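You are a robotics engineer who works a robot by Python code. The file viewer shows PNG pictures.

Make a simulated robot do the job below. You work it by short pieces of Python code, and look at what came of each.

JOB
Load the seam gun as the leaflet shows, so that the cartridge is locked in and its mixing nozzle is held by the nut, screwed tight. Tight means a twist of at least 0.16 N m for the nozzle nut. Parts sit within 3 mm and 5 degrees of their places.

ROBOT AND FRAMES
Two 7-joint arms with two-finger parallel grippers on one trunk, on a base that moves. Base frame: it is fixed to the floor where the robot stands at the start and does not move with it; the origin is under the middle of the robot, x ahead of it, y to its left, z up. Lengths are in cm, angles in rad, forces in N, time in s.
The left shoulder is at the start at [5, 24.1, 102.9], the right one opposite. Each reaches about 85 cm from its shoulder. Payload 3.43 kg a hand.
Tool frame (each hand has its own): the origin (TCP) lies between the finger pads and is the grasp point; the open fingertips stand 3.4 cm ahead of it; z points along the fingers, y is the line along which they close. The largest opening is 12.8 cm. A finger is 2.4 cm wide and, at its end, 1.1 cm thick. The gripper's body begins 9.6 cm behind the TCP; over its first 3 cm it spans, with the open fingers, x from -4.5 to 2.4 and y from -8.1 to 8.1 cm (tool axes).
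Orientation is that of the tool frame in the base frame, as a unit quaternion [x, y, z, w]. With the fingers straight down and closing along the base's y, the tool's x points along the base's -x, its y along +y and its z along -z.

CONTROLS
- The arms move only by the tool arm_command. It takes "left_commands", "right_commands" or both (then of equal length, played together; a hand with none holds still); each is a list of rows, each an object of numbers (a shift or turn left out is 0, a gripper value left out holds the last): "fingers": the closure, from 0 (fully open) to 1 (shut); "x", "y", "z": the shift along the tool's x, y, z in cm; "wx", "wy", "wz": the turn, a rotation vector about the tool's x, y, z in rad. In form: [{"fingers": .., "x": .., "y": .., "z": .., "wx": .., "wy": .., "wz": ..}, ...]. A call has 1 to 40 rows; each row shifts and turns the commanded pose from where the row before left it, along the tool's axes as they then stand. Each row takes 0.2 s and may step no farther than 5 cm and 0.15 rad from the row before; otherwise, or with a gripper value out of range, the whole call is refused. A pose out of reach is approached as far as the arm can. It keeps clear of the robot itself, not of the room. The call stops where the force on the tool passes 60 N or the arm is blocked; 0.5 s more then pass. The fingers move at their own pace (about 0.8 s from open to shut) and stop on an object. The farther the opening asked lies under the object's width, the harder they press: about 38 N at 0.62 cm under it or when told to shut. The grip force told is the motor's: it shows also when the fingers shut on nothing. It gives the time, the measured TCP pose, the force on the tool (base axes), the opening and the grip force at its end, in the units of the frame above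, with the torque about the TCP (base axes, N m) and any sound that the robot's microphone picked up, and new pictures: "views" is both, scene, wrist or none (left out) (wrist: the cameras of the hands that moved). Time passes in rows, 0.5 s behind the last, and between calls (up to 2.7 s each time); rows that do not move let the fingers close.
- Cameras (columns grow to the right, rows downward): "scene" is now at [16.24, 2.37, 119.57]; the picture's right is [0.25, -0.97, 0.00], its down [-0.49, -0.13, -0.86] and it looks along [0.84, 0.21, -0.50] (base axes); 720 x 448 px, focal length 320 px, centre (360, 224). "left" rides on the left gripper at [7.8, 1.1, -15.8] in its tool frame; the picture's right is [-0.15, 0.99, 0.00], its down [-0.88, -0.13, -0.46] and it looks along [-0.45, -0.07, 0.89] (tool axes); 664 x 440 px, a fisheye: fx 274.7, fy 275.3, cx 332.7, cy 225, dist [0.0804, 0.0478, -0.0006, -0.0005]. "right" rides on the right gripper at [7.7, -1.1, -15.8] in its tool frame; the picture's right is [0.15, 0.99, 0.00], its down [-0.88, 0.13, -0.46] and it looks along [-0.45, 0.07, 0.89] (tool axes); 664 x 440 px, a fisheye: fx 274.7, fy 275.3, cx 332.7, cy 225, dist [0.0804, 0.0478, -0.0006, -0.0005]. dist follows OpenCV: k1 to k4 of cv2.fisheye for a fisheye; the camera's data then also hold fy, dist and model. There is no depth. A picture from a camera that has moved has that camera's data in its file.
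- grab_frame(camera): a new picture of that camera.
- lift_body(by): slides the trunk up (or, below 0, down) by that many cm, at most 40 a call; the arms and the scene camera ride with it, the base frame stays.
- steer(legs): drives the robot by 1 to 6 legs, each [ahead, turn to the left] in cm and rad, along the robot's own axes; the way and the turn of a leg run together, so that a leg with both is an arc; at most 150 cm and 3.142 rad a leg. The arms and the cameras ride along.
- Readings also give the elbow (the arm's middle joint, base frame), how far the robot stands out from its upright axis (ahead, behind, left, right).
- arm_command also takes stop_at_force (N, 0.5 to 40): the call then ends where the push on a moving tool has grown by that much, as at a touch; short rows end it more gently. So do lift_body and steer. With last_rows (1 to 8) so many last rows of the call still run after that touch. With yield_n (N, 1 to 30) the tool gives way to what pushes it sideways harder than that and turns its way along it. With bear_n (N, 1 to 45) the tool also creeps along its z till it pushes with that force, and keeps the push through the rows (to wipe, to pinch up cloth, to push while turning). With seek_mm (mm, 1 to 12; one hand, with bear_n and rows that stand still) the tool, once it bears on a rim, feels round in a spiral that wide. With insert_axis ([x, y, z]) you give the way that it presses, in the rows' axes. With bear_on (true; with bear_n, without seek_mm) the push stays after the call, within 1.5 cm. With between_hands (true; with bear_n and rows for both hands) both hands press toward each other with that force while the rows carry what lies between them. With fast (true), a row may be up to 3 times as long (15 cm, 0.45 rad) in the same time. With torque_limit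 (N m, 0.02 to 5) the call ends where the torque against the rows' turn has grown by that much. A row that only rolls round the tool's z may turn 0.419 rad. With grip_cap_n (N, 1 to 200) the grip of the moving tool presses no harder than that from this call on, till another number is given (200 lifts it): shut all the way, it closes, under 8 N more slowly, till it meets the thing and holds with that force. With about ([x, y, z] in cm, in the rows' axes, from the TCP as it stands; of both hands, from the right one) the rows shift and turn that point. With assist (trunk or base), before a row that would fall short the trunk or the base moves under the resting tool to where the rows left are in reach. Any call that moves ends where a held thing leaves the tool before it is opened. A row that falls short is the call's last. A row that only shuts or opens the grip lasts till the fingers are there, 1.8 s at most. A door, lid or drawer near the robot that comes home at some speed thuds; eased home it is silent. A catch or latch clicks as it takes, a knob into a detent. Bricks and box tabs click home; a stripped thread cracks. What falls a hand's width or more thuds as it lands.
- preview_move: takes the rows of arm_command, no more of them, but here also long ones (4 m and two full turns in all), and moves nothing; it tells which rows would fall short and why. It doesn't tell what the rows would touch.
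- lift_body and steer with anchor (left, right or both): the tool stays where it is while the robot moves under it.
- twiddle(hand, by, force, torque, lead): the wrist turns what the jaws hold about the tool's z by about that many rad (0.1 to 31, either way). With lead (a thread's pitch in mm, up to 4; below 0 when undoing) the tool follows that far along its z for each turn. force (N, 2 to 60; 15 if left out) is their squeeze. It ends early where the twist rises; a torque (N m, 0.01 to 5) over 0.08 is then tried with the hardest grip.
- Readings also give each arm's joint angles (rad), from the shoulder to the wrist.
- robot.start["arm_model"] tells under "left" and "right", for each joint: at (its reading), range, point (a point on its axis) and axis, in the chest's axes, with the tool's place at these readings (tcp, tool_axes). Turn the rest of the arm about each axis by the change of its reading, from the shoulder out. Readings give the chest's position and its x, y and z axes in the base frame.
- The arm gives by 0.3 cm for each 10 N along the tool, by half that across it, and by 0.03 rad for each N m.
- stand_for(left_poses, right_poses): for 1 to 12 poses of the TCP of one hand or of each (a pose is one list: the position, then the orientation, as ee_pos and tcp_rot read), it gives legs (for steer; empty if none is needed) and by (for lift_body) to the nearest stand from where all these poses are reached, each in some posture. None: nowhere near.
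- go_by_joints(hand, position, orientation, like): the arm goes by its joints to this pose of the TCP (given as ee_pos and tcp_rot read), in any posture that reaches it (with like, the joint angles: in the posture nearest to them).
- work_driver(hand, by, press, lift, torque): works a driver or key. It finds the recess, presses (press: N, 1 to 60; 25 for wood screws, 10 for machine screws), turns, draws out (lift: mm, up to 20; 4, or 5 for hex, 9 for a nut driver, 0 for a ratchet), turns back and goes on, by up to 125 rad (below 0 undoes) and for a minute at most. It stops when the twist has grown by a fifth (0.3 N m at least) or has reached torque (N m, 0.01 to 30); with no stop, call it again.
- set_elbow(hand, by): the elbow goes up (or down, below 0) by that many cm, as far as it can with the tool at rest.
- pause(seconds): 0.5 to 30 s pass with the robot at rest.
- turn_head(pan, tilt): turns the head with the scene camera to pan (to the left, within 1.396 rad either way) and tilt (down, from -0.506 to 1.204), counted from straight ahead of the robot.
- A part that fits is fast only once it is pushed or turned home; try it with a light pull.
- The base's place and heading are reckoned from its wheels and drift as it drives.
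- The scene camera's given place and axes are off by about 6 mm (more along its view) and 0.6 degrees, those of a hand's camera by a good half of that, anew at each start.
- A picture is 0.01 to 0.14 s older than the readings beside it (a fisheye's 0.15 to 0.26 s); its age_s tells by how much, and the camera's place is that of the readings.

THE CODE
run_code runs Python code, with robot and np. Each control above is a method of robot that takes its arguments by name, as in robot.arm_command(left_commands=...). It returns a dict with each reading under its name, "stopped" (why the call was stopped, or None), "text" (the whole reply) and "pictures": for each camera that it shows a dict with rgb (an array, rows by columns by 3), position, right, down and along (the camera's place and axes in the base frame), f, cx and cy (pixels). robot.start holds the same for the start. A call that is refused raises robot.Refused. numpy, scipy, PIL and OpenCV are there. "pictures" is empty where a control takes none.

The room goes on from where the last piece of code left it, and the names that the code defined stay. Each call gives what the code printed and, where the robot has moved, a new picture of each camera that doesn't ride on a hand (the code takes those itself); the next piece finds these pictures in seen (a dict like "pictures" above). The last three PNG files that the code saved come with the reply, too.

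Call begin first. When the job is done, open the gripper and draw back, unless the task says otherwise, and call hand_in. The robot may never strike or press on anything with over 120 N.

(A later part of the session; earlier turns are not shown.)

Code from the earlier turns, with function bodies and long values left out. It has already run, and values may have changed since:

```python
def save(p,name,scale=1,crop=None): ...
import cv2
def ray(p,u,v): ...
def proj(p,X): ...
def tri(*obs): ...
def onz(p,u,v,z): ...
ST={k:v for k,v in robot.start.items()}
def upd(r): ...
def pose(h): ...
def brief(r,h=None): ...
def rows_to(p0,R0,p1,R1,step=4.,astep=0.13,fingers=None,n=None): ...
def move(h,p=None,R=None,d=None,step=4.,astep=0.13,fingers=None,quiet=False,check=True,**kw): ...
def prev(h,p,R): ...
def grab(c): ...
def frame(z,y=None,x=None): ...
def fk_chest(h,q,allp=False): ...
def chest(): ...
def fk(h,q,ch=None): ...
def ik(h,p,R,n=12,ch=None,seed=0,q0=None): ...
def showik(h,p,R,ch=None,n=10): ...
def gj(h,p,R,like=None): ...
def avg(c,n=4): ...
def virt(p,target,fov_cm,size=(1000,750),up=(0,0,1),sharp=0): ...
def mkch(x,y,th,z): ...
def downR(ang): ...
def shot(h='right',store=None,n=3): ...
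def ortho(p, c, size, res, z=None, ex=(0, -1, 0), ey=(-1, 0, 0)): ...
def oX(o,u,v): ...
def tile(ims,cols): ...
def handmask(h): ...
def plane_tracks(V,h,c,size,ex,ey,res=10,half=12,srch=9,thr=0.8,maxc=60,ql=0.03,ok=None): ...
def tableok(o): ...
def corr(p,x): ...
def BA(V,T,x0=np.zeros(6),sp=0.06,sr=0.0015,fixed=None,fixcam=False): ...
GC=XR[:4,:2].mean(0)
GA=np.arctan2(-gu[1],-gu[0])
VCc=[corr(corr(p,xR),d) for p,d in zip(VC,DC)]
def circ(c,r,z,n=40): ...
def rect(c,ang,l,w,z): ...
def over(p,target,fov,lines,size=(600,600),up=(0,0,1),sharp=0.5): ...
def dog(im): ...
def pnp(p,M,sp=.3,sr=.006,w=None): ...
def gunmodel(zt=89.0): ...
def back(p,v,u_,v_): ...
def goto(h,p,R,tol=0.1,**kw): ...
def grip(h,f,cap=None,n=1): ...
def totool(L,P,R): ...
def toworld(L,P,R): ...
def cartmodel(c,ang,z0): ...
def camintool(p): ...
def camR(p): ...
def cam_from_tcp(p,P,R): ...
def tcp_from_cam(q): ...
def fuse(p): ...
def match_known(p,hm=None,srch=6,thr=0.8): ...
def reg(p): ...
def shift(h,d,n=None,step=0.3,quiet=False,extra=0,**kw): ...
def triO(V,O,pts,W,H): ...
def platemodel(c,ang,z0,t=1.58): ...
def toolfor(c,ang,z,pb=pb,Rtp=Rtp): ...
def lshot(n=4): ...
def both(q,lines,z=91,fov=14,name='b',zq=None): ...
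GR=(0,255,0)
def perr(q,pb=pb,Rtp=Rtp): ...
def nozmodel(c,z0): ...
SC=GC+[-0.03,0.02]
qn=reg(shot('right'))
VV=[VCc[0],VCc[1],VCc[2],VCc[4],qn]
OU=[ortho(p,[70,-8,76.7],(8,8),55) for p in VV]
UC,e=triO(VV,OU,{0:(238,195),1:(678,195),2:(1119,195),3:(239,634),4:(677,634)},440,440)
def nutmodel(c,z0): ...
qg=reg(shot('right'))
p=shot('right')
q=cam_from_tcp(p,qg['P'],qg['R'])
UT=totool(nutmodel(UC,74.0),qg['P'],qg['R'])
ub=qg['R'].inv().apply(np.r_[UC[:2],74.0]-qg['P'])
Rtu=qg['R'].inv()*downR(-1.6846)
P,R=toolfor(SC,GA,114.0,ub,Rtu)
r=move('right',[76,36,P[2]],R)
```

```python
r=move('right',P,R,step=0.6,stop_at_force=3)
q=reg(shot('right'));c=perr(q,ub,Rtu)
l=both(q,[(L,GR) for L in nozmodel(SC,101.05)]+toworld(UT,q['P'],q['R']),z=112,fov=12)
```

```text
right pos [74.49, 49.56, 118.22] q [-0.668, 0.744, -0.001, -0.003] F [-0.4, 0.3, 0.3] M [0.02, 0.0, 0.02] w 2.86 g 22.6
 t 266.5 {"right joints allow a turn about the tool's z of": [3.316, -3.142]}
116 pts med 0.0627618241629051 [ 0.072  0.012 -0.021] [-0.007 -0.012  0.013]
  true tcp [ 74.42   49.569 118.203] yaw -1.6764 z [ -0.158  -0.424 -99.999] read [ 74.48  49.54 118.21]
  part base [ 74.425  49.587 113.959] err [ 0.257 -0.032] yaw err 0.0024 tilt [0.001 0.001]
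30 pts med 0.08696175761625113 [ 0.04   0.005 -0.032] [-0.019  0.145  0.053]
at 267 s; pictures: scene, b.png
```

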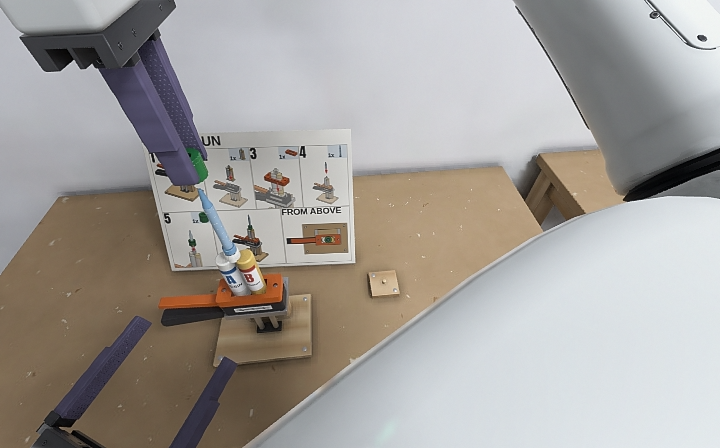

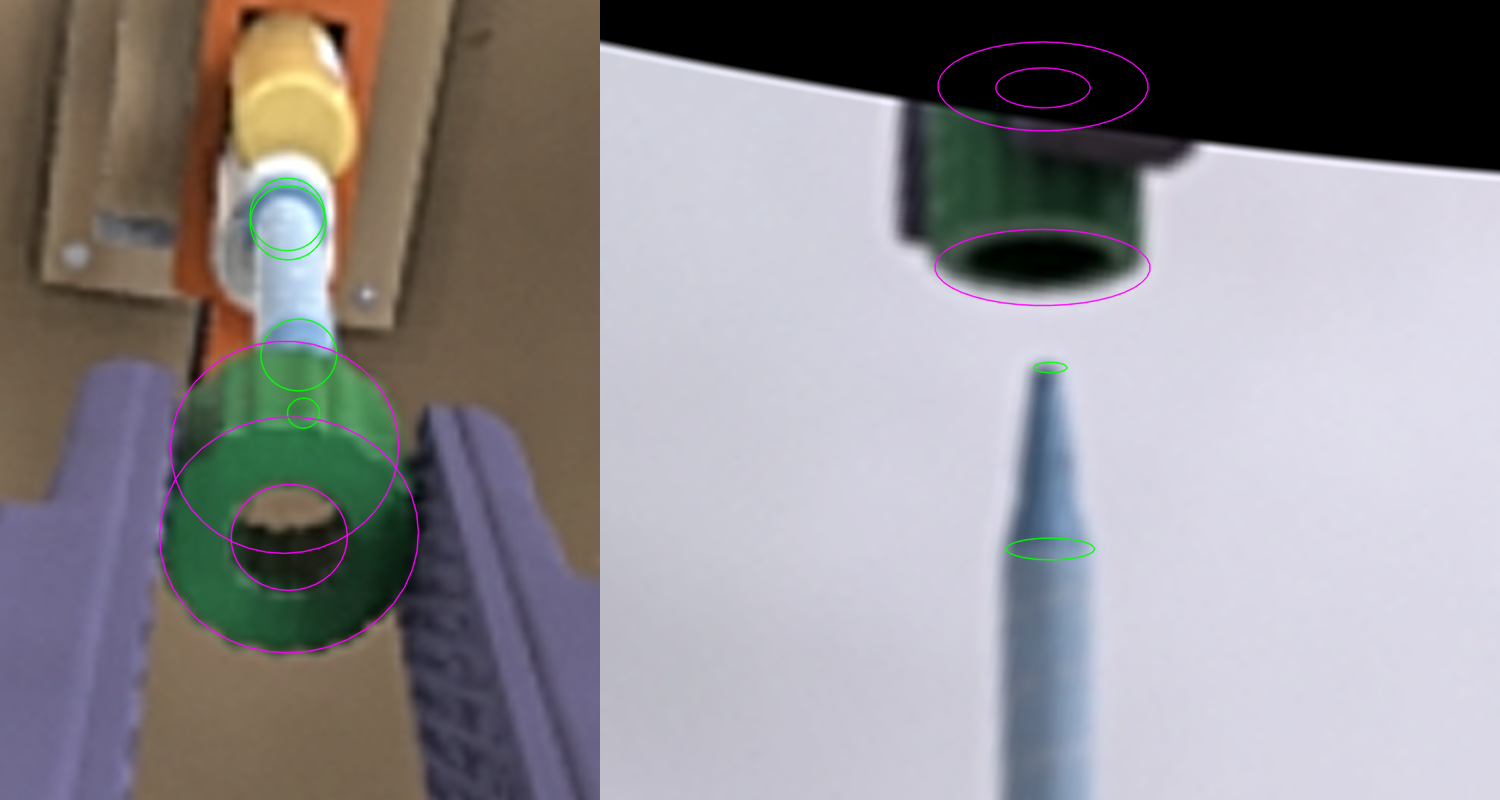

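```python
SC2=SC+[0.02,0.02]
r=shift('right',[*(SC2-c[:2]),-1.0],step=0.3,stop_at_force=3,quiet=True)
q=reg(shot('right'));c=perr(q,ub,Rtu)
for zt in (110.5,108,105.5,103):
    r=shift('right',[*(SC2-c[:2]),zt-c[2]],step=0.2,stop_at_force=3)
    q=reg(shot('right'));c=perr(q,ub,Rtu)
    if r['stopped']: break
l=both(q,[(L,GR) for L in nozmodel(SC,101.05)]+toworld(UT,q['P'],q['R'])[1:],z=c[2]+1,fov=12,zq=c[2]+4)
```

```text
115 pts med 0.04809746484730227 [ 0.038 -0.057 -0.021] [ 0.021 -0.034  0.015]
  true tcp [ 74.088  49.637 117.238] yaw -1.6766 z [ -0.159  -0.473 -99.999] read [ 74.08  49.75 117.23]
  part base [ 74.093  49.653 112.994] err [-0.075  0.034] yaw err 0.0022 tilt [0.001 0.001]
right pos [74.41, 49.64, 114.56] q [-0.669, 0.744, -0.001, -0.002] F [0.0, -0.1, -0.6] M [0.02, -0.01, 0.01] w 2.86 g 22.7
 t 271.6 {"right joints allow a turn about the tool's z of": [3.316, -3.142]}
116 pts med 0.06216989694146947 [ 0.087 -0.044 -0.047] [ 0.021 -0.013  0.005]
  true tcp [ 74.279  49.589 114.634] yaw -1.6767 z [ -0.202  -0.45  -99.999] read [ 74.4   49.66 114.56]
  part base [ 74.282  49.605 110.39 ] err [ 0.113 -0.013] yaw err 0.0021 tilt [0.    0.001]
right pos [73.9, 49.57, 112.37] q [-0.669, 0.744, -0.001, -0.002] F [0.1, 0.5, 0.5] M [0.02, -0.01, 0.02] w 2.86 g 22.5
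 t 274.9 {"right joints allow a turn about the tool's z of": [3.316, -3.142]}
115 pts med 0.04829794632474461 [-0.02  -0.005 -0.007] [ 0.017 -0.057 -0.02 ]
  true tcp [ 73.972  49.588 112.332] yaw -1.6765 z [ -0.164  -0.497 -99.999] read [ 73.9   49.58 112.36]
  part base [ 73.977  49.603 108.089] err [-0.192 -0.016] yaw err 0.0023 tilt [0.001 0.001]
right pos [74.09, 49.84, 109.74] q [-0.669, 0.743, -0.001, -0.003] F [-0.1, 0.5, 0.6] M [-0.02, -0.01, 0.03] w 2.86 g 22.8
 t 278.4 {"right joints allow a turn about the tool's z of": [3.316, -3.142]}
114 pts med 0.04291224220607859 [-0.019 -0.067 -0.007] [ 0.026 -0.063 -0.007]
  true tcp [ 74.168  49.705 109.704] yaw -1.6767 z [ -0.076  -0.548 -99.998] read [ 74.09  49.84 109.75]
  part base [ 74.177  49.718 105.461] err [0.008 0.099] yaw err 0.0022 tilt [0.002 0.   ]
right pos [74.28, 49.74, 107.32] q [-0.668, 0.744, -0.002, -0.003] F [0.0, 0.5, -0.2] M [0.01, 0.01, 0.01] w 2.86 g 22.5
 t 281.9 {"right joints allow a turn about the tool's z of": [3.316, -3.142]}
114 pts med 0.04985023247299125 [-0.004 -0.059 -0.05 ] [-0.019 -0.072 -0.006]
  true tcp [ 74.201  49.729 107.245] yaw -1.6766 z [ -0.134  -0.51  -99.999] read [ 74.28  49.74 107.33]
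  part base [ 74.207  49.743 103.001] err [0.039 0.124] yaw err 0.0022 tilt [0.001 0.   ]
30 pts med 0.08810405568785029 [ 0.04   0.005 -0.032] [-0.018  0.144  0.054]
at 282 s; pictures: scene, b.png
```

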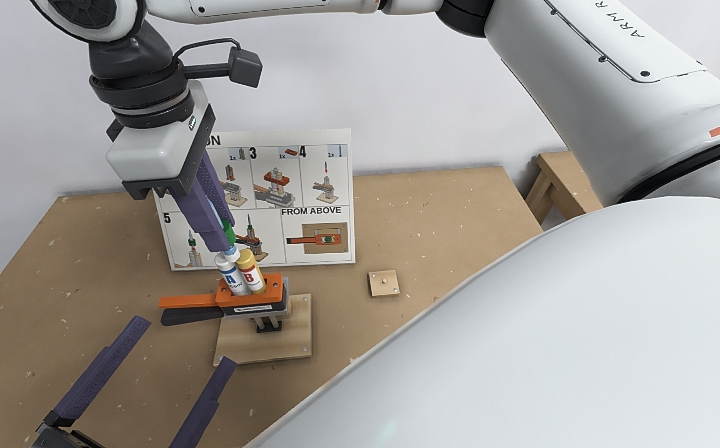

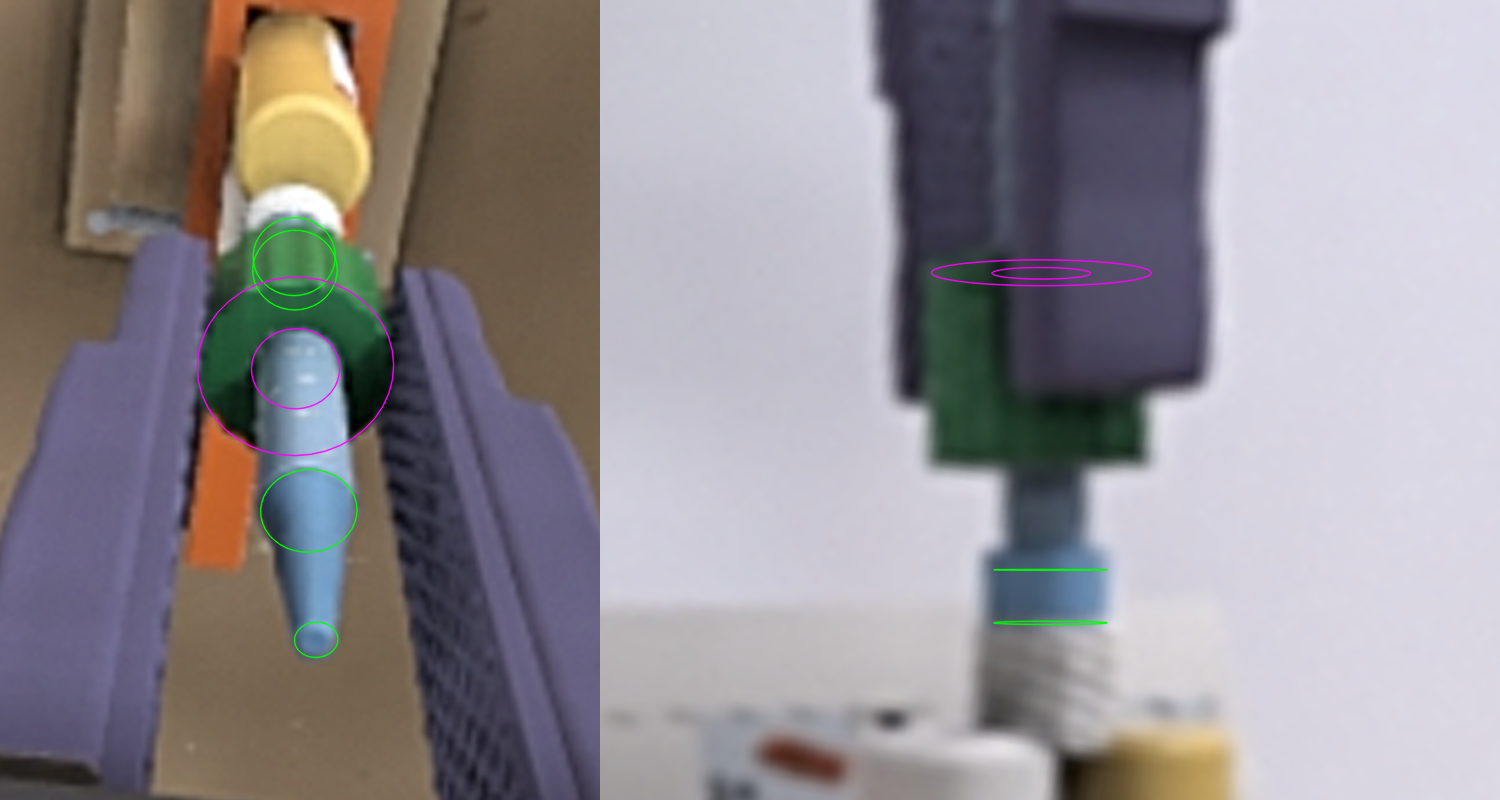

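```python
r=shift('right',[*((SC2-c[:2])*0.8),-1.5],step=0.15,stop_at_force=3)
q=reg(shot('right'));c=perr(q,ub,Rtu)
if not r['stopped']:
    r=shift('right',[*((SC2-c[:2])*0.7),-2.0],step=0.08,stop_at_force=4)
    q=reg(shot('right'));c=perr(q,ub,Rtu)
print(ST['right_wrist_force'],ST['right_moment'])
l=both(q,toworld(UT,q['P'],q['R'])[:1],z=101.5,fov=9,zq=104)
```

```text
right pos [74.3, 49.64, 105.76] q [-0.669, 0.744, -0.002, -0.003] F [-0.5, -0.6, -0.4] M [-0.03, 0.01, -0.02] w 2.86 g 23.5
 t 284.9 {"right joints allow a turn about the tool's z of": [3.142, -3.142]}
113 pts med 0.050735965193510424 [-0.004 -0.012 -0.01 ] [ 0.008  0.004 -0.088]
  true tcp [ 74.226  49.602 105.713] yaw -1.6765 z [ -0.13   -0.477 -99.999] read [ 74.29  49.64 105.77]
  part base [ 74.232  49.618 101.469] err [ 0.063 -0.001] yaw err 0.0024 tilt [0.001 0.001]
right pos [74.29, 49.6, 104.78] q [-0.668, 0.744, -0.001, -0.002] F [-0.7, 0.4, 0.1] M [0.0, -0.01, 0.03] w 2.86 g 22.8
 t 288.9 {'stopped': "stopped in row 15 (right hand): the force on the tool changed by as much as was asked; the commanded pose now lies on the row's line, as far along as the tool got", "right joints allow a turn about the tool's z of": [3.142, -3.142], 'stopped in row 15 (right hand)': "the force on the tool changed by as much as was asked; the commanded pose now lies on the row's line, as far along as the tool got"}
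113 pts med 0.05753498749098185 [ 0.071  0.022 -0.016] [ 0.004 -0.015 -0.017]
  true tcp [ 74.191  49.564 104.787] yaw -1.6765 z [ -0.097  -0.438 -99.999] read [ 74.3   49.6  104.78]
  part base [ 74.198  49.581 100.543] err [ 0.03  -0.038] yaw err 0.0023 tilt [0.001 0.001]
[0.3, -0.2, 0.6] [0.01, 0.06, -0.01]
31 pts med 0.08438982172280873 [ 0.04   0.003 -0.028] [-0.013  0.144  0.048]
at 289 s; pictures: scene, b.png
```

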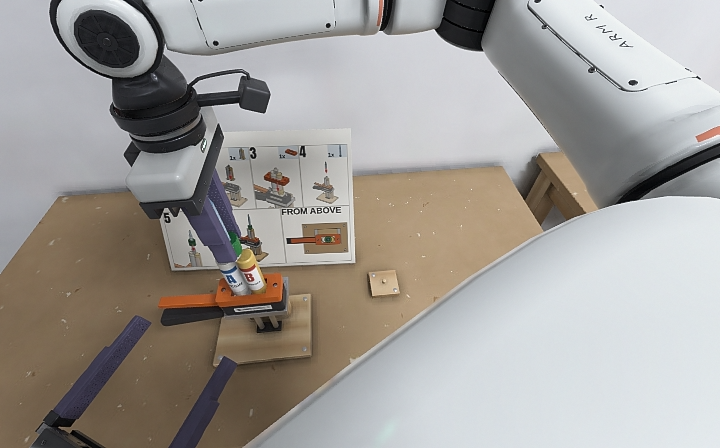

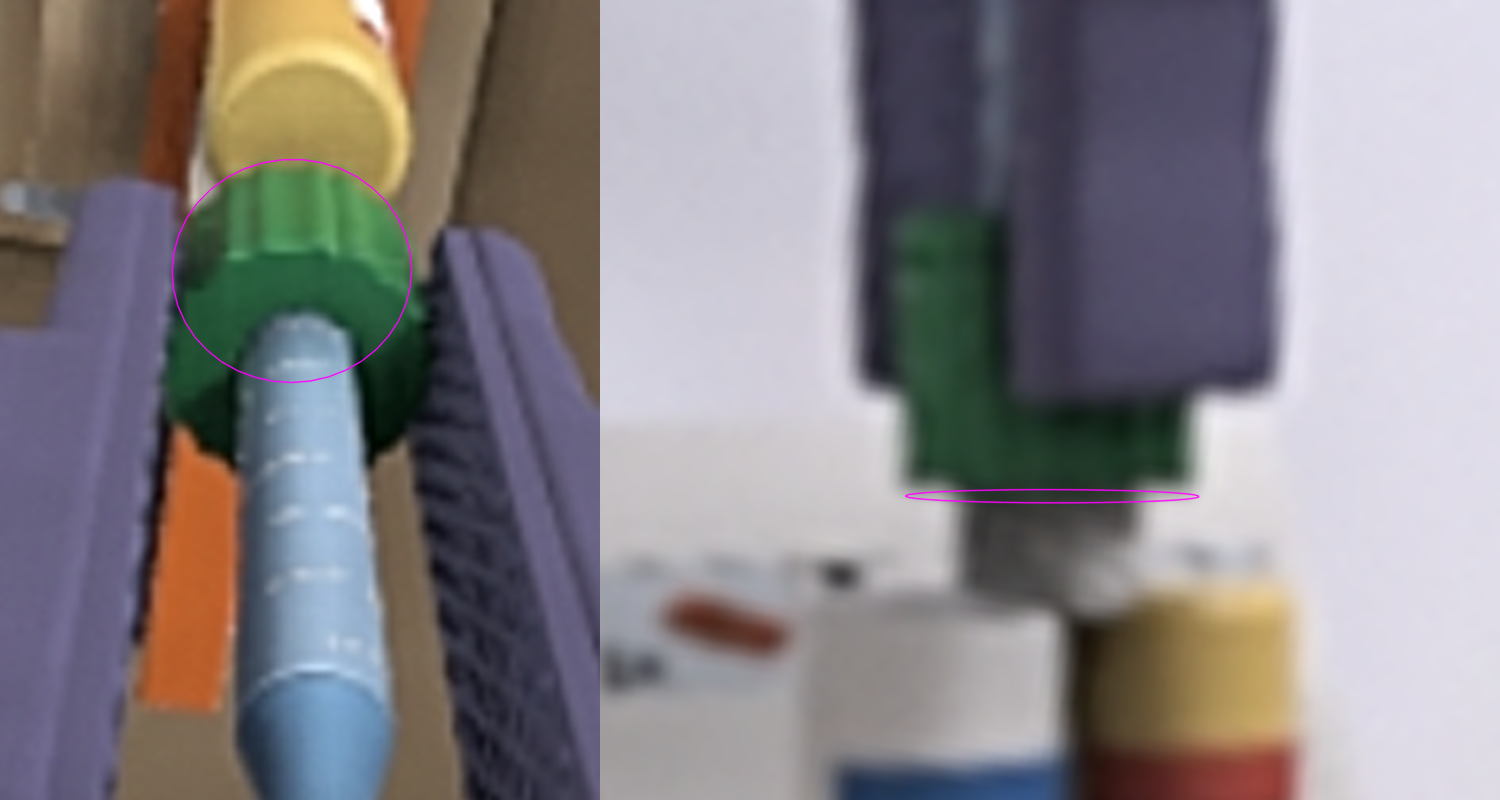

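```python
z0=q['P'][2]
r=upd(robot.arm_command(right_commands=[dict(x=0.)]*4+[dict(wz=0.13)]*20+[dict(x=0.)]*2,bear_n=4,torque_limit=0.12));brief(r,'right')
q=reg(shot('right'));c=perr(q,ub,Rtu);print(ST['right_wrist_force'],ST['right_moment'],'sank',z0-q['P'][2])
l=both(q,toworld(UT,q['P'],q['R'])[:1],z=101.5,fov=9,zq=104)
```

```text
right pos [74.0, 49.72, 104.79] q [0.539, 0.842, -0.001, -0.003] F [-1.1, 1.9, 3.8] M [0.23, 0.0, 0.03] w 2.86 g 23.3
 t 294.7 {"right joints allow a turn about the tool's z of": [0.175, -5.76]}
92 pts med 0.09685141130452735 [-0.023  0.045  0.141] [-0.015  0.119  0.106]
  true tcp [ 74.172  49.613 104.668] yaw 2.0022 z [ -0.311   0.198 -99.999] read [ 74.    49.72 104.79]
  part base [ 74.167  49.584 100.425] err [-0.002 -0.035] yaw err 3.6811 tilt [-0.002 -0.004]
[-0.5, 1.6, 3.9] [0.24, 0.01, 0.0] sank 0.1185412439790241
31 pts med 0.09052880365364047 [ 0.041  0.002 -0.032] [-0.011  0.144  0.046]
at 295 s; pictures: scene, b.png
```

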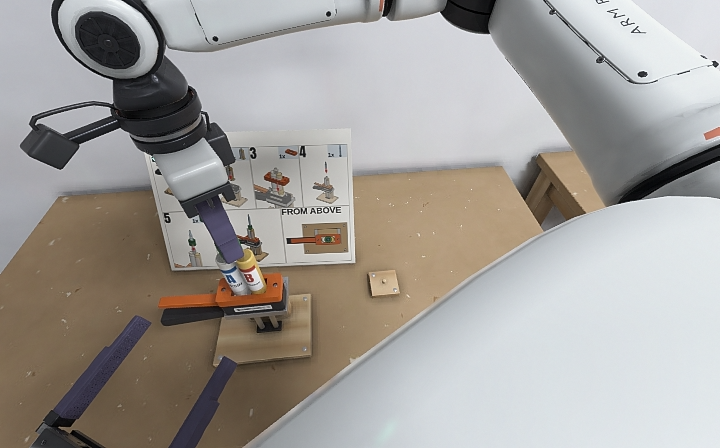

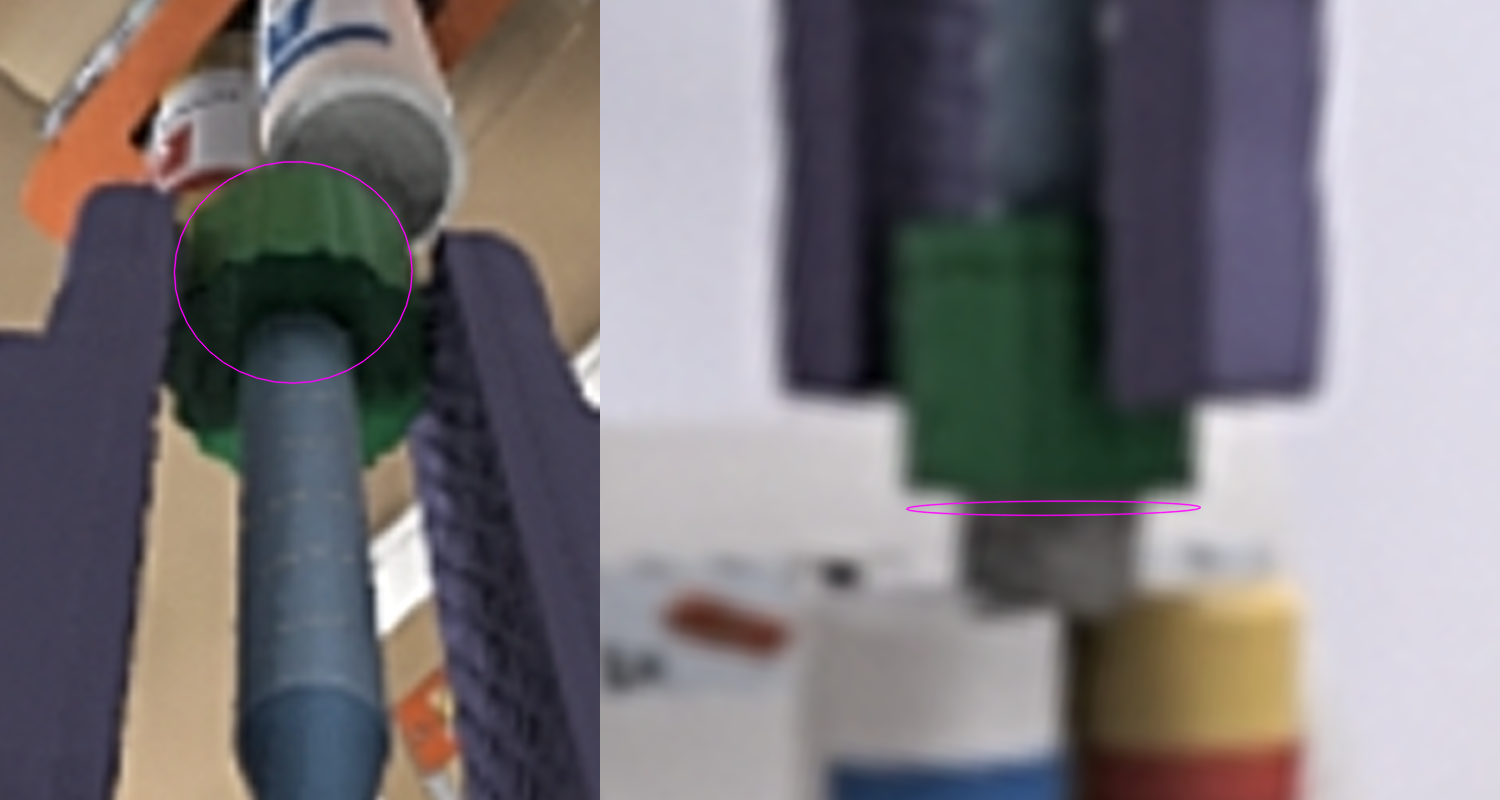

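```python
def nutz():
    l=lshot();n=np.r_[SC,0]-l['position'];n[2]=0;n/=np.linalg.norm(n);ex=np.array([n[1],-n[0],0])
    o=ortho(l,[*SC,101.5],(8,8),50,ex=ex,ey=(0,0,-1));im=o['rgb'].astype(float)
    g=(im[...,1]-0.5*(im[...,0]+im[...,2]))/(im.sum(2)/3+20)
    pr=g[:,150:250].mean(1);m=pr[170:240].max();i=170+pr[170:240].argmax()
    pr2=g[:,140:260].mean(1)
    j=np.where(pr>0.4*m)[0].max();f=(pr[j]-0.4*m)/(pr[j]-pr[j+1])
    z=101.5-(j+f-200)/50;print('  nut bottom %.3f'%z);return z,o
zs=[nutz()[0]]
def back_off(a):
    grip('right',0.68)
    n=int(np.ceil(a/0.3));r=upd(robot.arm_command(right_commands=[dict(wz=-a/n)]*n,stop_at_force=6));brief(r,'right')
    for i in range(2):
        q=reg(shot('right'));c=q['P']+q['R'].apply([0,0,2.5]);d=SC2-c[:2]
        if np.linalg.norm(d)<0.09: break
        shift('right',[*(d*.8),0],n=1,extra=1,quiet=True)
    return q
def stroke(a,cap=25,tl=0.12,bear=4,st=0.14):
    grip('right',1.0,cap,n=2)
    n=int(np.ceil(a/st));r=upd(robot.arm_command(right_commands=[dict(x=0.)]*1+[dict(wz=a/n)]*n,bear_n=bear,torque_limit=tl));brief(r,'right');return r
q=back_off(5.2)
zs.append(nutz()[0])
r=stroke(5.2)
z,o=nutz();zs.append(z);save(o,'a',2);print(zs)
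r=upd(robot.pause(seconds=1));brief(r,'right')
```

```text
31 pts med 0.08574817698597315 [ 0.04   0.002 -0.03 ] [-0.01   0.145  0.045]
  nut bottom 100.531
right pos [74.0, 49.71, 104.79] q [0.541, 0.841, -0.001, -0.003] F [0.3, -0.5, 0.4] M [0.01, 0.02, -0.03] w 4.06 g 0.0
 t 296.4 {"right joints allow a turn about the tool's z of": [0.175, -5.76]}
right pos [74.23, 49.58, 104.52] q [0.895, 0.446, -0.005, 0.001] F [-0.4, -0.9, 0.7] M [0.01, -0.01, 0.01] w 4.06 g 0.1
 t 300.5 {"right joints allow a turn about the tool's z of": [5.411, -0.524]}
102 pts med 0.10976206451647386 [-0.001  0.031  0.092] [ 0.099 -0.054  0.102]
  true tcp [ 74.228  49.515 104.403] yaw 0.9222 z [ -0.349  -0.67  -99.997] read [ 74.22  49.58 104.55]
101 pts med 0.10138798773296286 [0.016 0.004 0.078] [ 0.028  0.005 -0.04 ]
  true tcp [ 74.137  49.649 104.417] yaw 0.9210 z [ -0.322  -0.65  -99.997] read [ 74.1   49.71 104.39]
31 pts med 0.09572903122406728 [ 0.04   0.003 -0.026] [-0.015  0.143  0.051]
  nut bottom 100.503
right pos [74.11, 49.69, 104.38] q [0.896, 0.444, -0.003, 0.002] F [-0.5, 0.2, -0.5] M [0.03, 0.0, 0.01] w 2.88 g 21.8
 t 303.2 {"right joints allow a turn about the tool's z of": [5.411, -0.524]}
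right pos [74.17, 49.8, 104.31] q [0.54, 0.842, -0.001, 0.002] F [0.6, 0.2, 4.3] M [0.01, -0.04, 0.02] w 2.88 g 21.6
 t 311.5 {"right joints allow a turn about the tool's z of": [0.175, -5.76]}
31 pts med 0.1069649919497806 [ 0.037  0.005 -0.027] [-0.016  0.128  0.032]
  nut bottom 100.355
[np.float64(100.53097001599903), np.float64(100.5029067588567), np.float64(100.35543924888441)]
right pos [74.18, 49.81, 104.31] q [0.54, 0.842, -0.002, 0.001] F [-0.1, -0.7, 3.8] M [-0.01, -0.06, 0.05] w 2.88 g 22.4
 t 312.5 {}
at 312 s; pictures: scene, a.png
```

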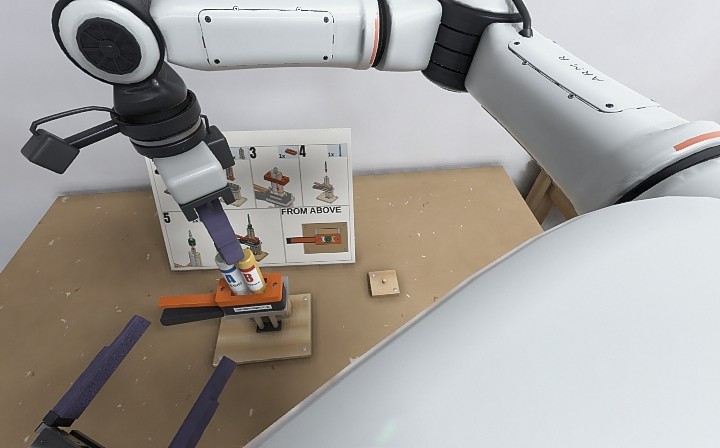

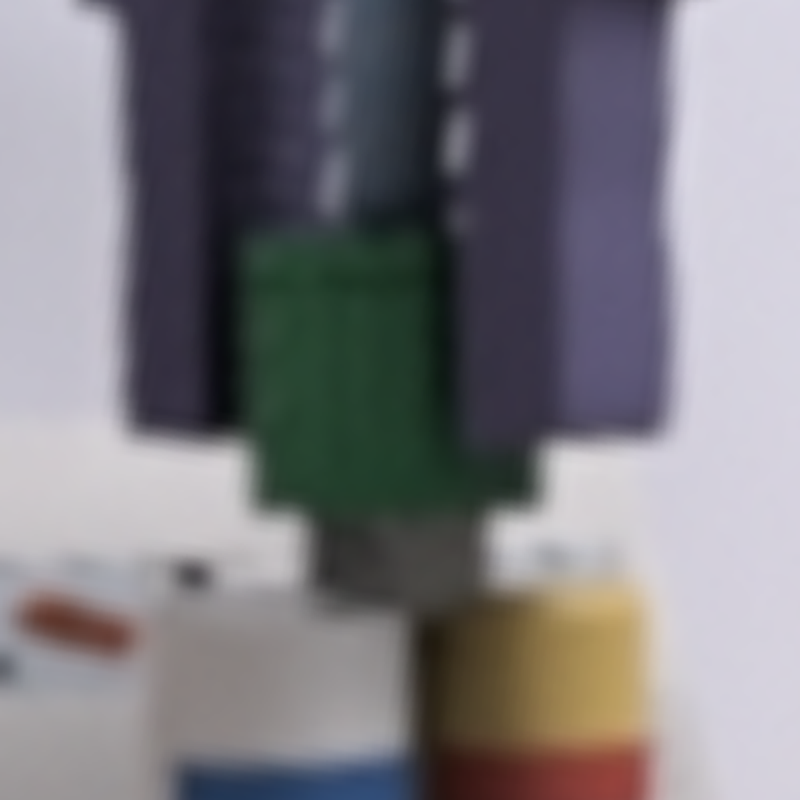

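```python
def back_off(a,zn):
    r=upd(robot.arm_command(right_commands=[{'fingers':0.68}]))
    n=int(np.ceil(a/0.3));r=upd(robot.arm_command(right_commands=[dict(wz=-a/n)]*n,stop_at_force=6))
    if r['stopped']: brief(r,'right'); raise RuntimeError('touch')
    for i in range(3):
        q=reg(shot('right'));c=q['P']+q['R'].apply([0,0,2.5]);d=SC2-c[:2];dz=zn+4.3-q['P'][2]
        if np.linalg.norm(d)<0.09 and abs(dz)<0.2: break
        shift('right',[*(d*.8),dz],n=1,extra=1,quiet=True)
    return q
for k in range(3):
    q=back_off(5.2,zs[-1])
    r=stroke(5.2,tl=0.1)
    z,o=nutz();zs.append(z)
    if r['stopped']: break
save(o,'a',2);print(np.round(zs,2))
r=upd(robot.pause(seconds=1));brief(r,'right')
```

```text
102 pts med 0.10567298088785293 [0.035 0.065 0.005] [ 0.071 -0.077 -0.   ]
  true tcp [ 74.129  49.705 104.048] yaw 0.9218 z [ -0.338  -0.759 -99.997] read [ 74.05  49.78 104.07]
102 pts med 0.09998987331474041 [0.039 0.105 0.158] [ 0.028 -0.042  0.147]
  true tcp [ 74.216  49.58  104.676] yaw 0.9211 z [ -0.361  -0.681 -99.997] read [ 74.19  49.77 104.83]
101 pts med 0.10412944404657763 [0.056 0.025 0.096] [ 0.016 -0.036  0.106]
  true tcp [ 74.131  49.697 104.652] yaw 0.9212 z [ -0.35   -0.726 -99.997] read [ 74.17  49.78 104.74]
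right pos [74.17, 49.77, 104.74] q [0.895, 0.445, -0.003, 0.002] F [0.7, 0.2, -0.1] M [0.0, 0.0, 0.03] w 2.89 g 22.4
 t 321.7 {"right joints allow a turn about the tool's z of": [5.411, -0.524]}
right pos [74.06, 49.73, 104.57] q [0.537, 0.843, -0.002, 0.001] F [-0.7, 0.3, 3.7] M [0.01, -0.01, 0.02] w 2.9 g 21.7
 t 330.0 {"right joints allow a turn about the tool's z of": [0.175, -5.76], 'heard': 'pop'}
31 pts med 0.10538639443559815 [ 0.037  0.004 -0.025] [-0.012  0.131  0.035]
  nut bottom 100.159
102 pts med 0.09121116935776287 [-0.035  0.092  0.104] [ 0.065 -0.003  0.037]
  true tcp [ 74.192  49.672 104.218] yaw 0.9210 z [ -0.242  -0.659 -99.998] read [ 74.2   49.8  104.28]
101 pts med 0.10178223290903077 [0.002 0.01  0.115] [0.081 0.005 0.025]
  true tcp [ 74.16   49.676 104.525] yaw 0.9197 z [ -0.163  -0.637 -99.998] read [ 74.11  49.75 104.66]
right pos [74.11, 49.75, 104.66] q [0.896, 0.444, -0.003, 0.002] F [1.1, 0.6, 0.7] M [0.01, -0.04, 0.06] w 2.88 g 22.1
 t 337.4 {"right joints allow a turn about the tool's z of": [5.236, -0.524]}
right pos [74.14, 49.81, 104.27] q [0.537, 0.844, -0.003, 0.003] F [-0.8, -0.3, 3.2] M [0.08, -0.03, 0.02] w 2.88 g 21.7
 t 345.6 {"right joints allow a turn about the tool's z of": [0.175, -5.76]}
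31 pts med 0.09845858284465692 [ 0.042  0.002 -0.023] [-0.014  0.154  0.053]
  nut bottom 99.945
101 pts med 0.11161873621438188 [0.014 0.064 0.08 ] [ 0.069 -0.056  0.036]
  true tcp [ 74.109  49.688 104.104] yaw 0.9193 z [ -0.066  -0.563 -99.998] read [ 74.21  49.78 104.22]
right pos [74.22, 49.77, 104.22] q [0.896, 0.444, -0.002, 0.004] F [-0.1, -0.4, -0.2] M [0.01, 0.01, 0.01] w 2.89 g 22.1
 t 352.4 {"right joints allow a turn about the tool's z of": [5.411, -0.524]}
right pos [74.07, 49.72, 104.1] q [0.54, 0.842, -0.001, 0.002] F [-0.2, -2.1, 3.9] M [0.04, 0.02, 0.02] w 2.89 g 21.9
 t 360.7 {"right joints allow a turn about the tool's z of": [0.175, -5.76]}
31 pts med 0.09188902260814302 [ 0.041 -0.002 -0.025] [0.003 0.152 0.053]
  nut bottom 99.748
[100.53 100.5  100.36 100.16  99.94  99.75]
right pos [74.08, 49.71, 104.1] q [0.54, 0.842, -0.001, 0.002] F [0.2, -0.8, 4.1] M [0.0, 0.0, 0.03] w 2.89 g 21.1
 t 361.7 {}
at 362 s; pictures: scene, a.png
```

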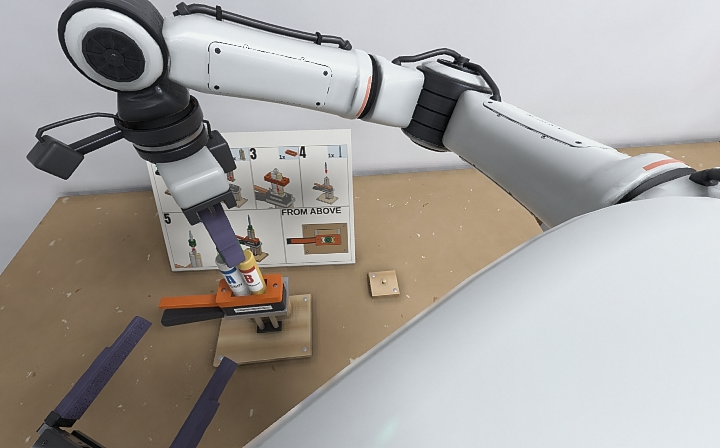

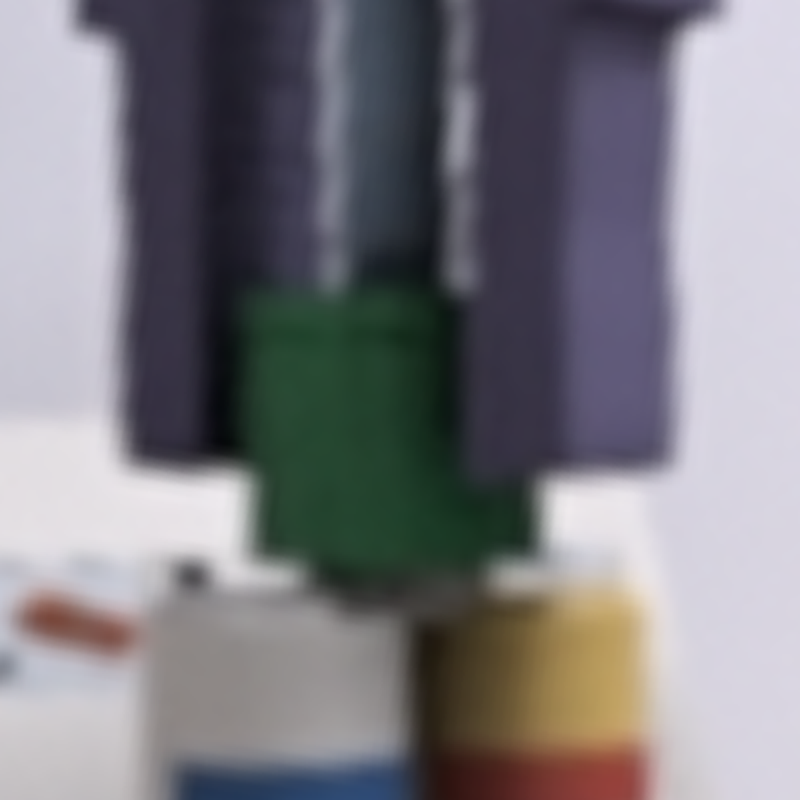

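```python
r=grip('right',0.5)
r=upd(robot.arm_command(right_commands=[dict(wz=-0.26)]*6,stop_at_force=6));brief(r,'right');print(r['right_elbow'],r['right_joint angles'])
q=reg(shot('right'))
lines=[(L,GR) for L in nozmodel(SC,101.05)[2:]+platemodel(GC,GA,89.5)[:1]+cartmodel(GC,GA,89.0)[1:3]]
l2=lshot()
save(np.hstack([over(q,[*GC,102],11,lines,(650,1000),up=-q['down'])['rgb'],over(l2,[*GC,100.5],19,lines,(700,1000))['rgb']]),'a')
```

```text
right pos [74.08, 49.69, 104.09] q [0.541, 0.841, 0.0, 0.001] F [0.2, -0.6, -0.1] M [0.0, -0.03, -0.01] w 6.42 g 0.1
 t 362.9 {"right joints allow a turn about the tool's z of": [0.175, -5.76]}
right pos [74.01, 49.83, 103.73] q [-0.212, 0.977, -0.004, -0.003] F [-0.3, -0.3, 0.4] M [0.02, 0.0, -0.03] w 6.42 g 0.1
 t 364.5 {"right joints allow a turn about the tool's z of": [1.745, -4.189]}
[76.31, 20.63, 121.55] [1.538, 0.386, -1.37, 1.66, 1.56, -1.768, 1.279]
83 pts med 0.06963013043619526 [-0.043  0.077  0.02 ] [-0.024 -0.037  0.   ]
  true tcp [ 74.183  49.743 103.778] yaw -2.7179 z [ -0.253  -0.636 -99.998] read [ 74.02  49.82 103.75]
31 pts med 0.0882001642459187 [ 0.04   0.006 -0.031] [-0.02   0.145  0.048]
at 365 s; pictures: scene, a.png
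```

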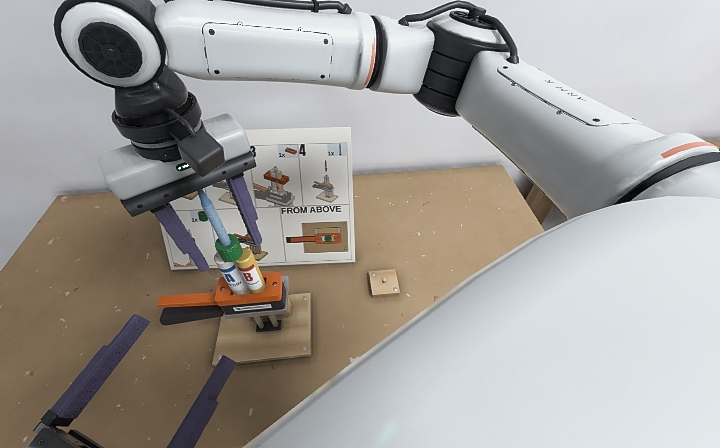

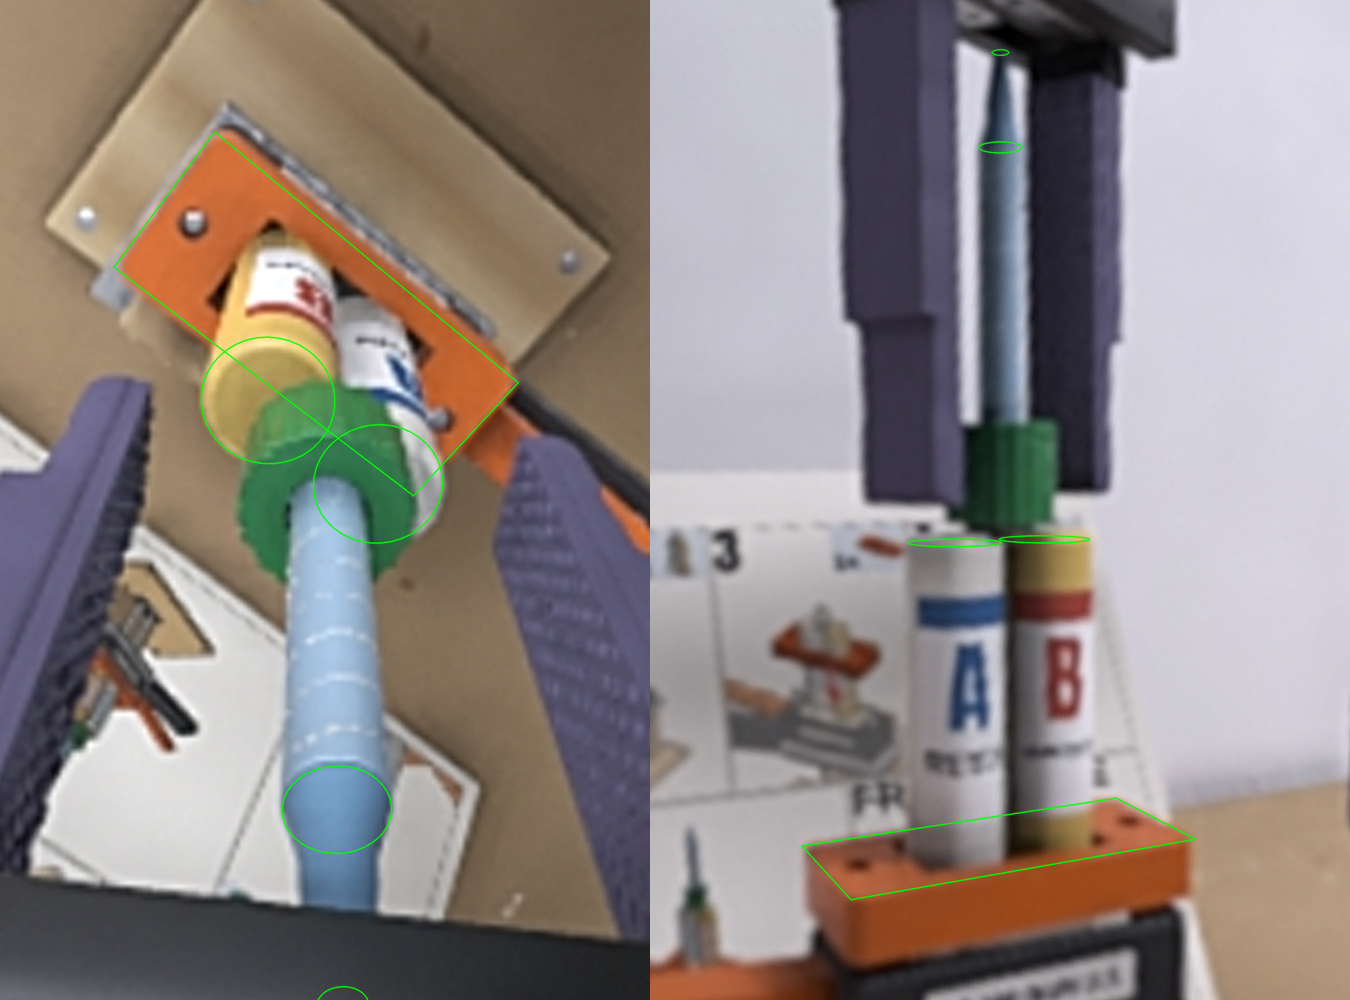

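```python
def side(l,zc,size,res):
    n=np.r_[SC,0]-l['position'];n[2]=0;n/=np.linalg.norm(n);ex=np.array([n[1],-n[0],0])
    return ortho(l,[*SC,zc],size,res,ex=ex,ey=(0,0,-1))
l2b=dict(l);l2b['rgb']=l2['rgb']
a=side(l,95,(13,18),45)['rgb'];b=side(l2b,95,(13,18),45)['rgb']
save(np.hstack([a,b,np.clip(128+3*(b.astype(int)*a.mean()/b.mean()-a),0,255).astype(np.uint8)]),'a')
def sh(a,b,y0,y1,x0,x1):
    A=cv2.cvtColor(a,cv2.COLOR_RGB2GRAY).astype(np.float32);B=cv2.cvtColor(b,cv2.COLOR_RGB2GRAY).astype(np.float32)
    s=cv2.matchTemplate(B[y0-15:y1+15,x0-15:x1+15],A[y0:y1,x0:x1],cv2.TM_CCOEFF_NORMED);y,x=np.unravel_index(s.argmax(),s.shape);return (x-15)/45,(y-15)/45,s.max()
print('labels',sh(a,b,250,480,200,400),'plate',sh(a,b,540,680,60,520),'gun',sh(a,b,720,790,150,480))
```

```text
labels (np.float64(-0.022222222222222223), np.float64(0.0), np.float32(0.995479)) plate (np.float64(-0.022222222222222223), np.float64(0.022222222222222223), np.float32(0.99058914)) gun (np.float64(0.0), np.float64(0.0), np.float32(0.9988329))
at 365 s; pictures: a.png
```

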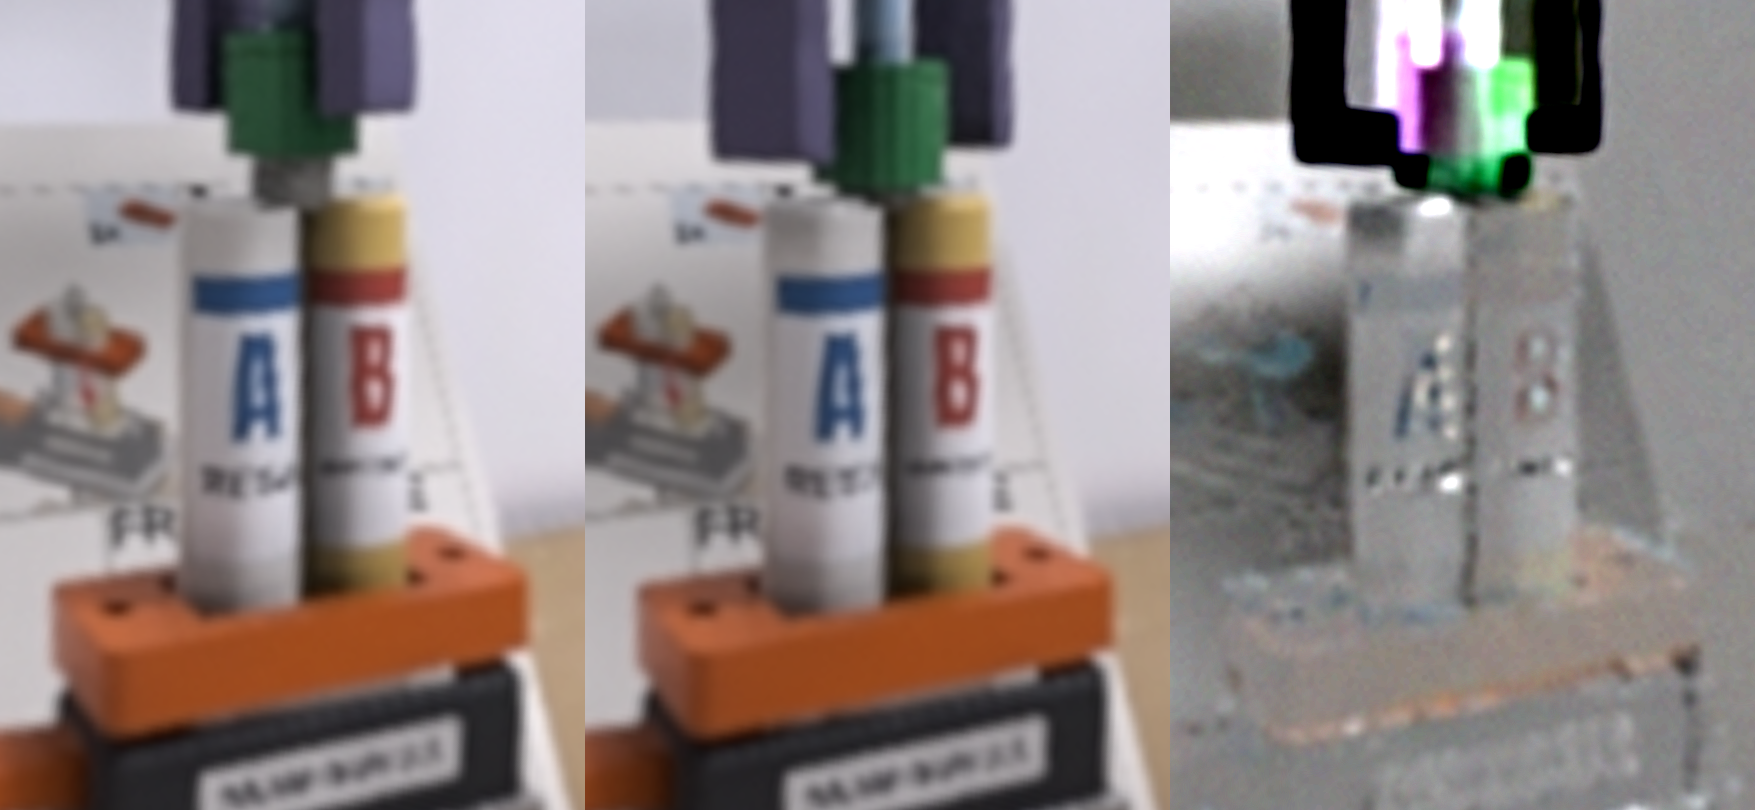

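```python
def centre(zt=None,tol=0.06,n=4):
    for i in range(n):
        q=reg(shot('right'));c=q['P']+q['R'].apply([0,0,2.5]);d=SC2-c[:2];dz=0 if zt is None else zt-q['P'][2]
        if np.linalg.norm(d)<tol and abs(dz)<0.2: break
        shift('right',[*(d*.75),dz],n=1,extra=1,quiet=True)
    return q
r=grip('right',0.68)
q=centre(104.1)
r=grip('right',1.0,15,n=3)
la=lshot();r=upd(robot.pause(seconds=1));brief(r,'right')
r=shift('right',[0,0,0.15],n=3,extra=5)
lb=lshot();lb2=dict(la);lb2['rgb']=lb['rgb']
a=side(la,95,(13,18),45)['rgb'];b=side(lb2,95,(13,18),45)['rgb']
save(np.hstack([a,b,np.clip(128+3*(b.astype(int)*a.mean()/b.mean()-a),0,255).astype(np.uint8)]),'a')
print('labels',sh(a,b,250,480,200,400),'plate',sh(a,b,540,680,60,520),'gun',sh(a,b,720,790,150,480))
```

```text
right pos [74.03, 49.82, 103.75] q [-0.21, 0.978, -0.002, -0.002] F [-0.6, 0.4, -0.3] M [-0.03, -0.01, 0.0] w 4.12 g 0.0
 t 366.4 {"right joints allow a turn about the tool's z of": [1.745, -4.189]}
80 pts med 0.05827403531763764 [-0.032  0.077  0.012] [-0.041 -0.069  0.047]
  true tcp [ 74.185  49.743 103.794] yaw -2.7189 z [ -0.214  -0.635 -99.998] read [ 74.02  49.82 103.75]
79 pts med 0.05885628516674047 [-0.054  0.083 -0.008] [-0.027 -0.029 -0.021]
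  true tcp [ 74.085  49.765 104.107] yaw -2.7191 z [ -0.173  -0.613 -99.998] read [ 74.01  49.73 104.03]
80 pts med 0.05978482595519097 [-0.043  0.037  0.058] [-0.025 -0.021 -0.02 ]
  true tcp [ 74.189  49.736 104.104] yaw -2.7188 z [ -0.233  -0.615 -99.998] read [ 74.12  49.71 104.09]
80 pts med 0.05867211219607782 [-0.04   0.044  0.065] [-0.021 -0.024 -0.015]
  true tcp [ 74.196  49.736 104.105] yaw -2.7189 z [ -0.235  -0.618 -99.998] read [ 74.12  49.71 104.09]
right pos [74.12, 49.67, 104.13] q [-0.21, 0.978, -0.002, -0.002] F [0.2, 0.2, -0.5] M [0.03, -0.01, 0.01] w 2.94 g 14.0
 t 372.2 {"right joints allow a turn about the tool's z of": [1.745, -4.189]}
31 pts med 0.09727658731667077 [ 0.039  0.003 -0.024] [-0.012  0.142  0.042]
right pos [74.12, 49.67, 104.13] q [-0.21, 0.978, -0.002, -0.002] F [-1.0, -0.1, 0.5] M [0.0, -0.02, -0.04] w 2.94 g 13.7
 t 373.2 {}
right pos [74.17, 49.58, 104.35] q [-0.21, 0.978, -0.002, -0.002] F [-0.4, 0.6, -2.2] M [-0.01, 0.03, 0.01] w 2.94 g 13.2
 t 374.9 {"right joints allow a turn about the tool's z of": [1.745, -4.189]}
31 pts med 0.08734809493006424 [ 0.039  0.005 -0.03 ] [-0.017  0.143  0.047]
labels (np.float64(0.0), np.float64(-0.2), np.float32(0.99322927)) plate (np.float64(-0.022222222222222223), np.float64(-0.15555555555555556), np.float32(0.9779932)) gun (np.float64(0.0), np.float64(0.0), np.float32(0.98672754))
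at 375 s; pictures: scene, a.png
```

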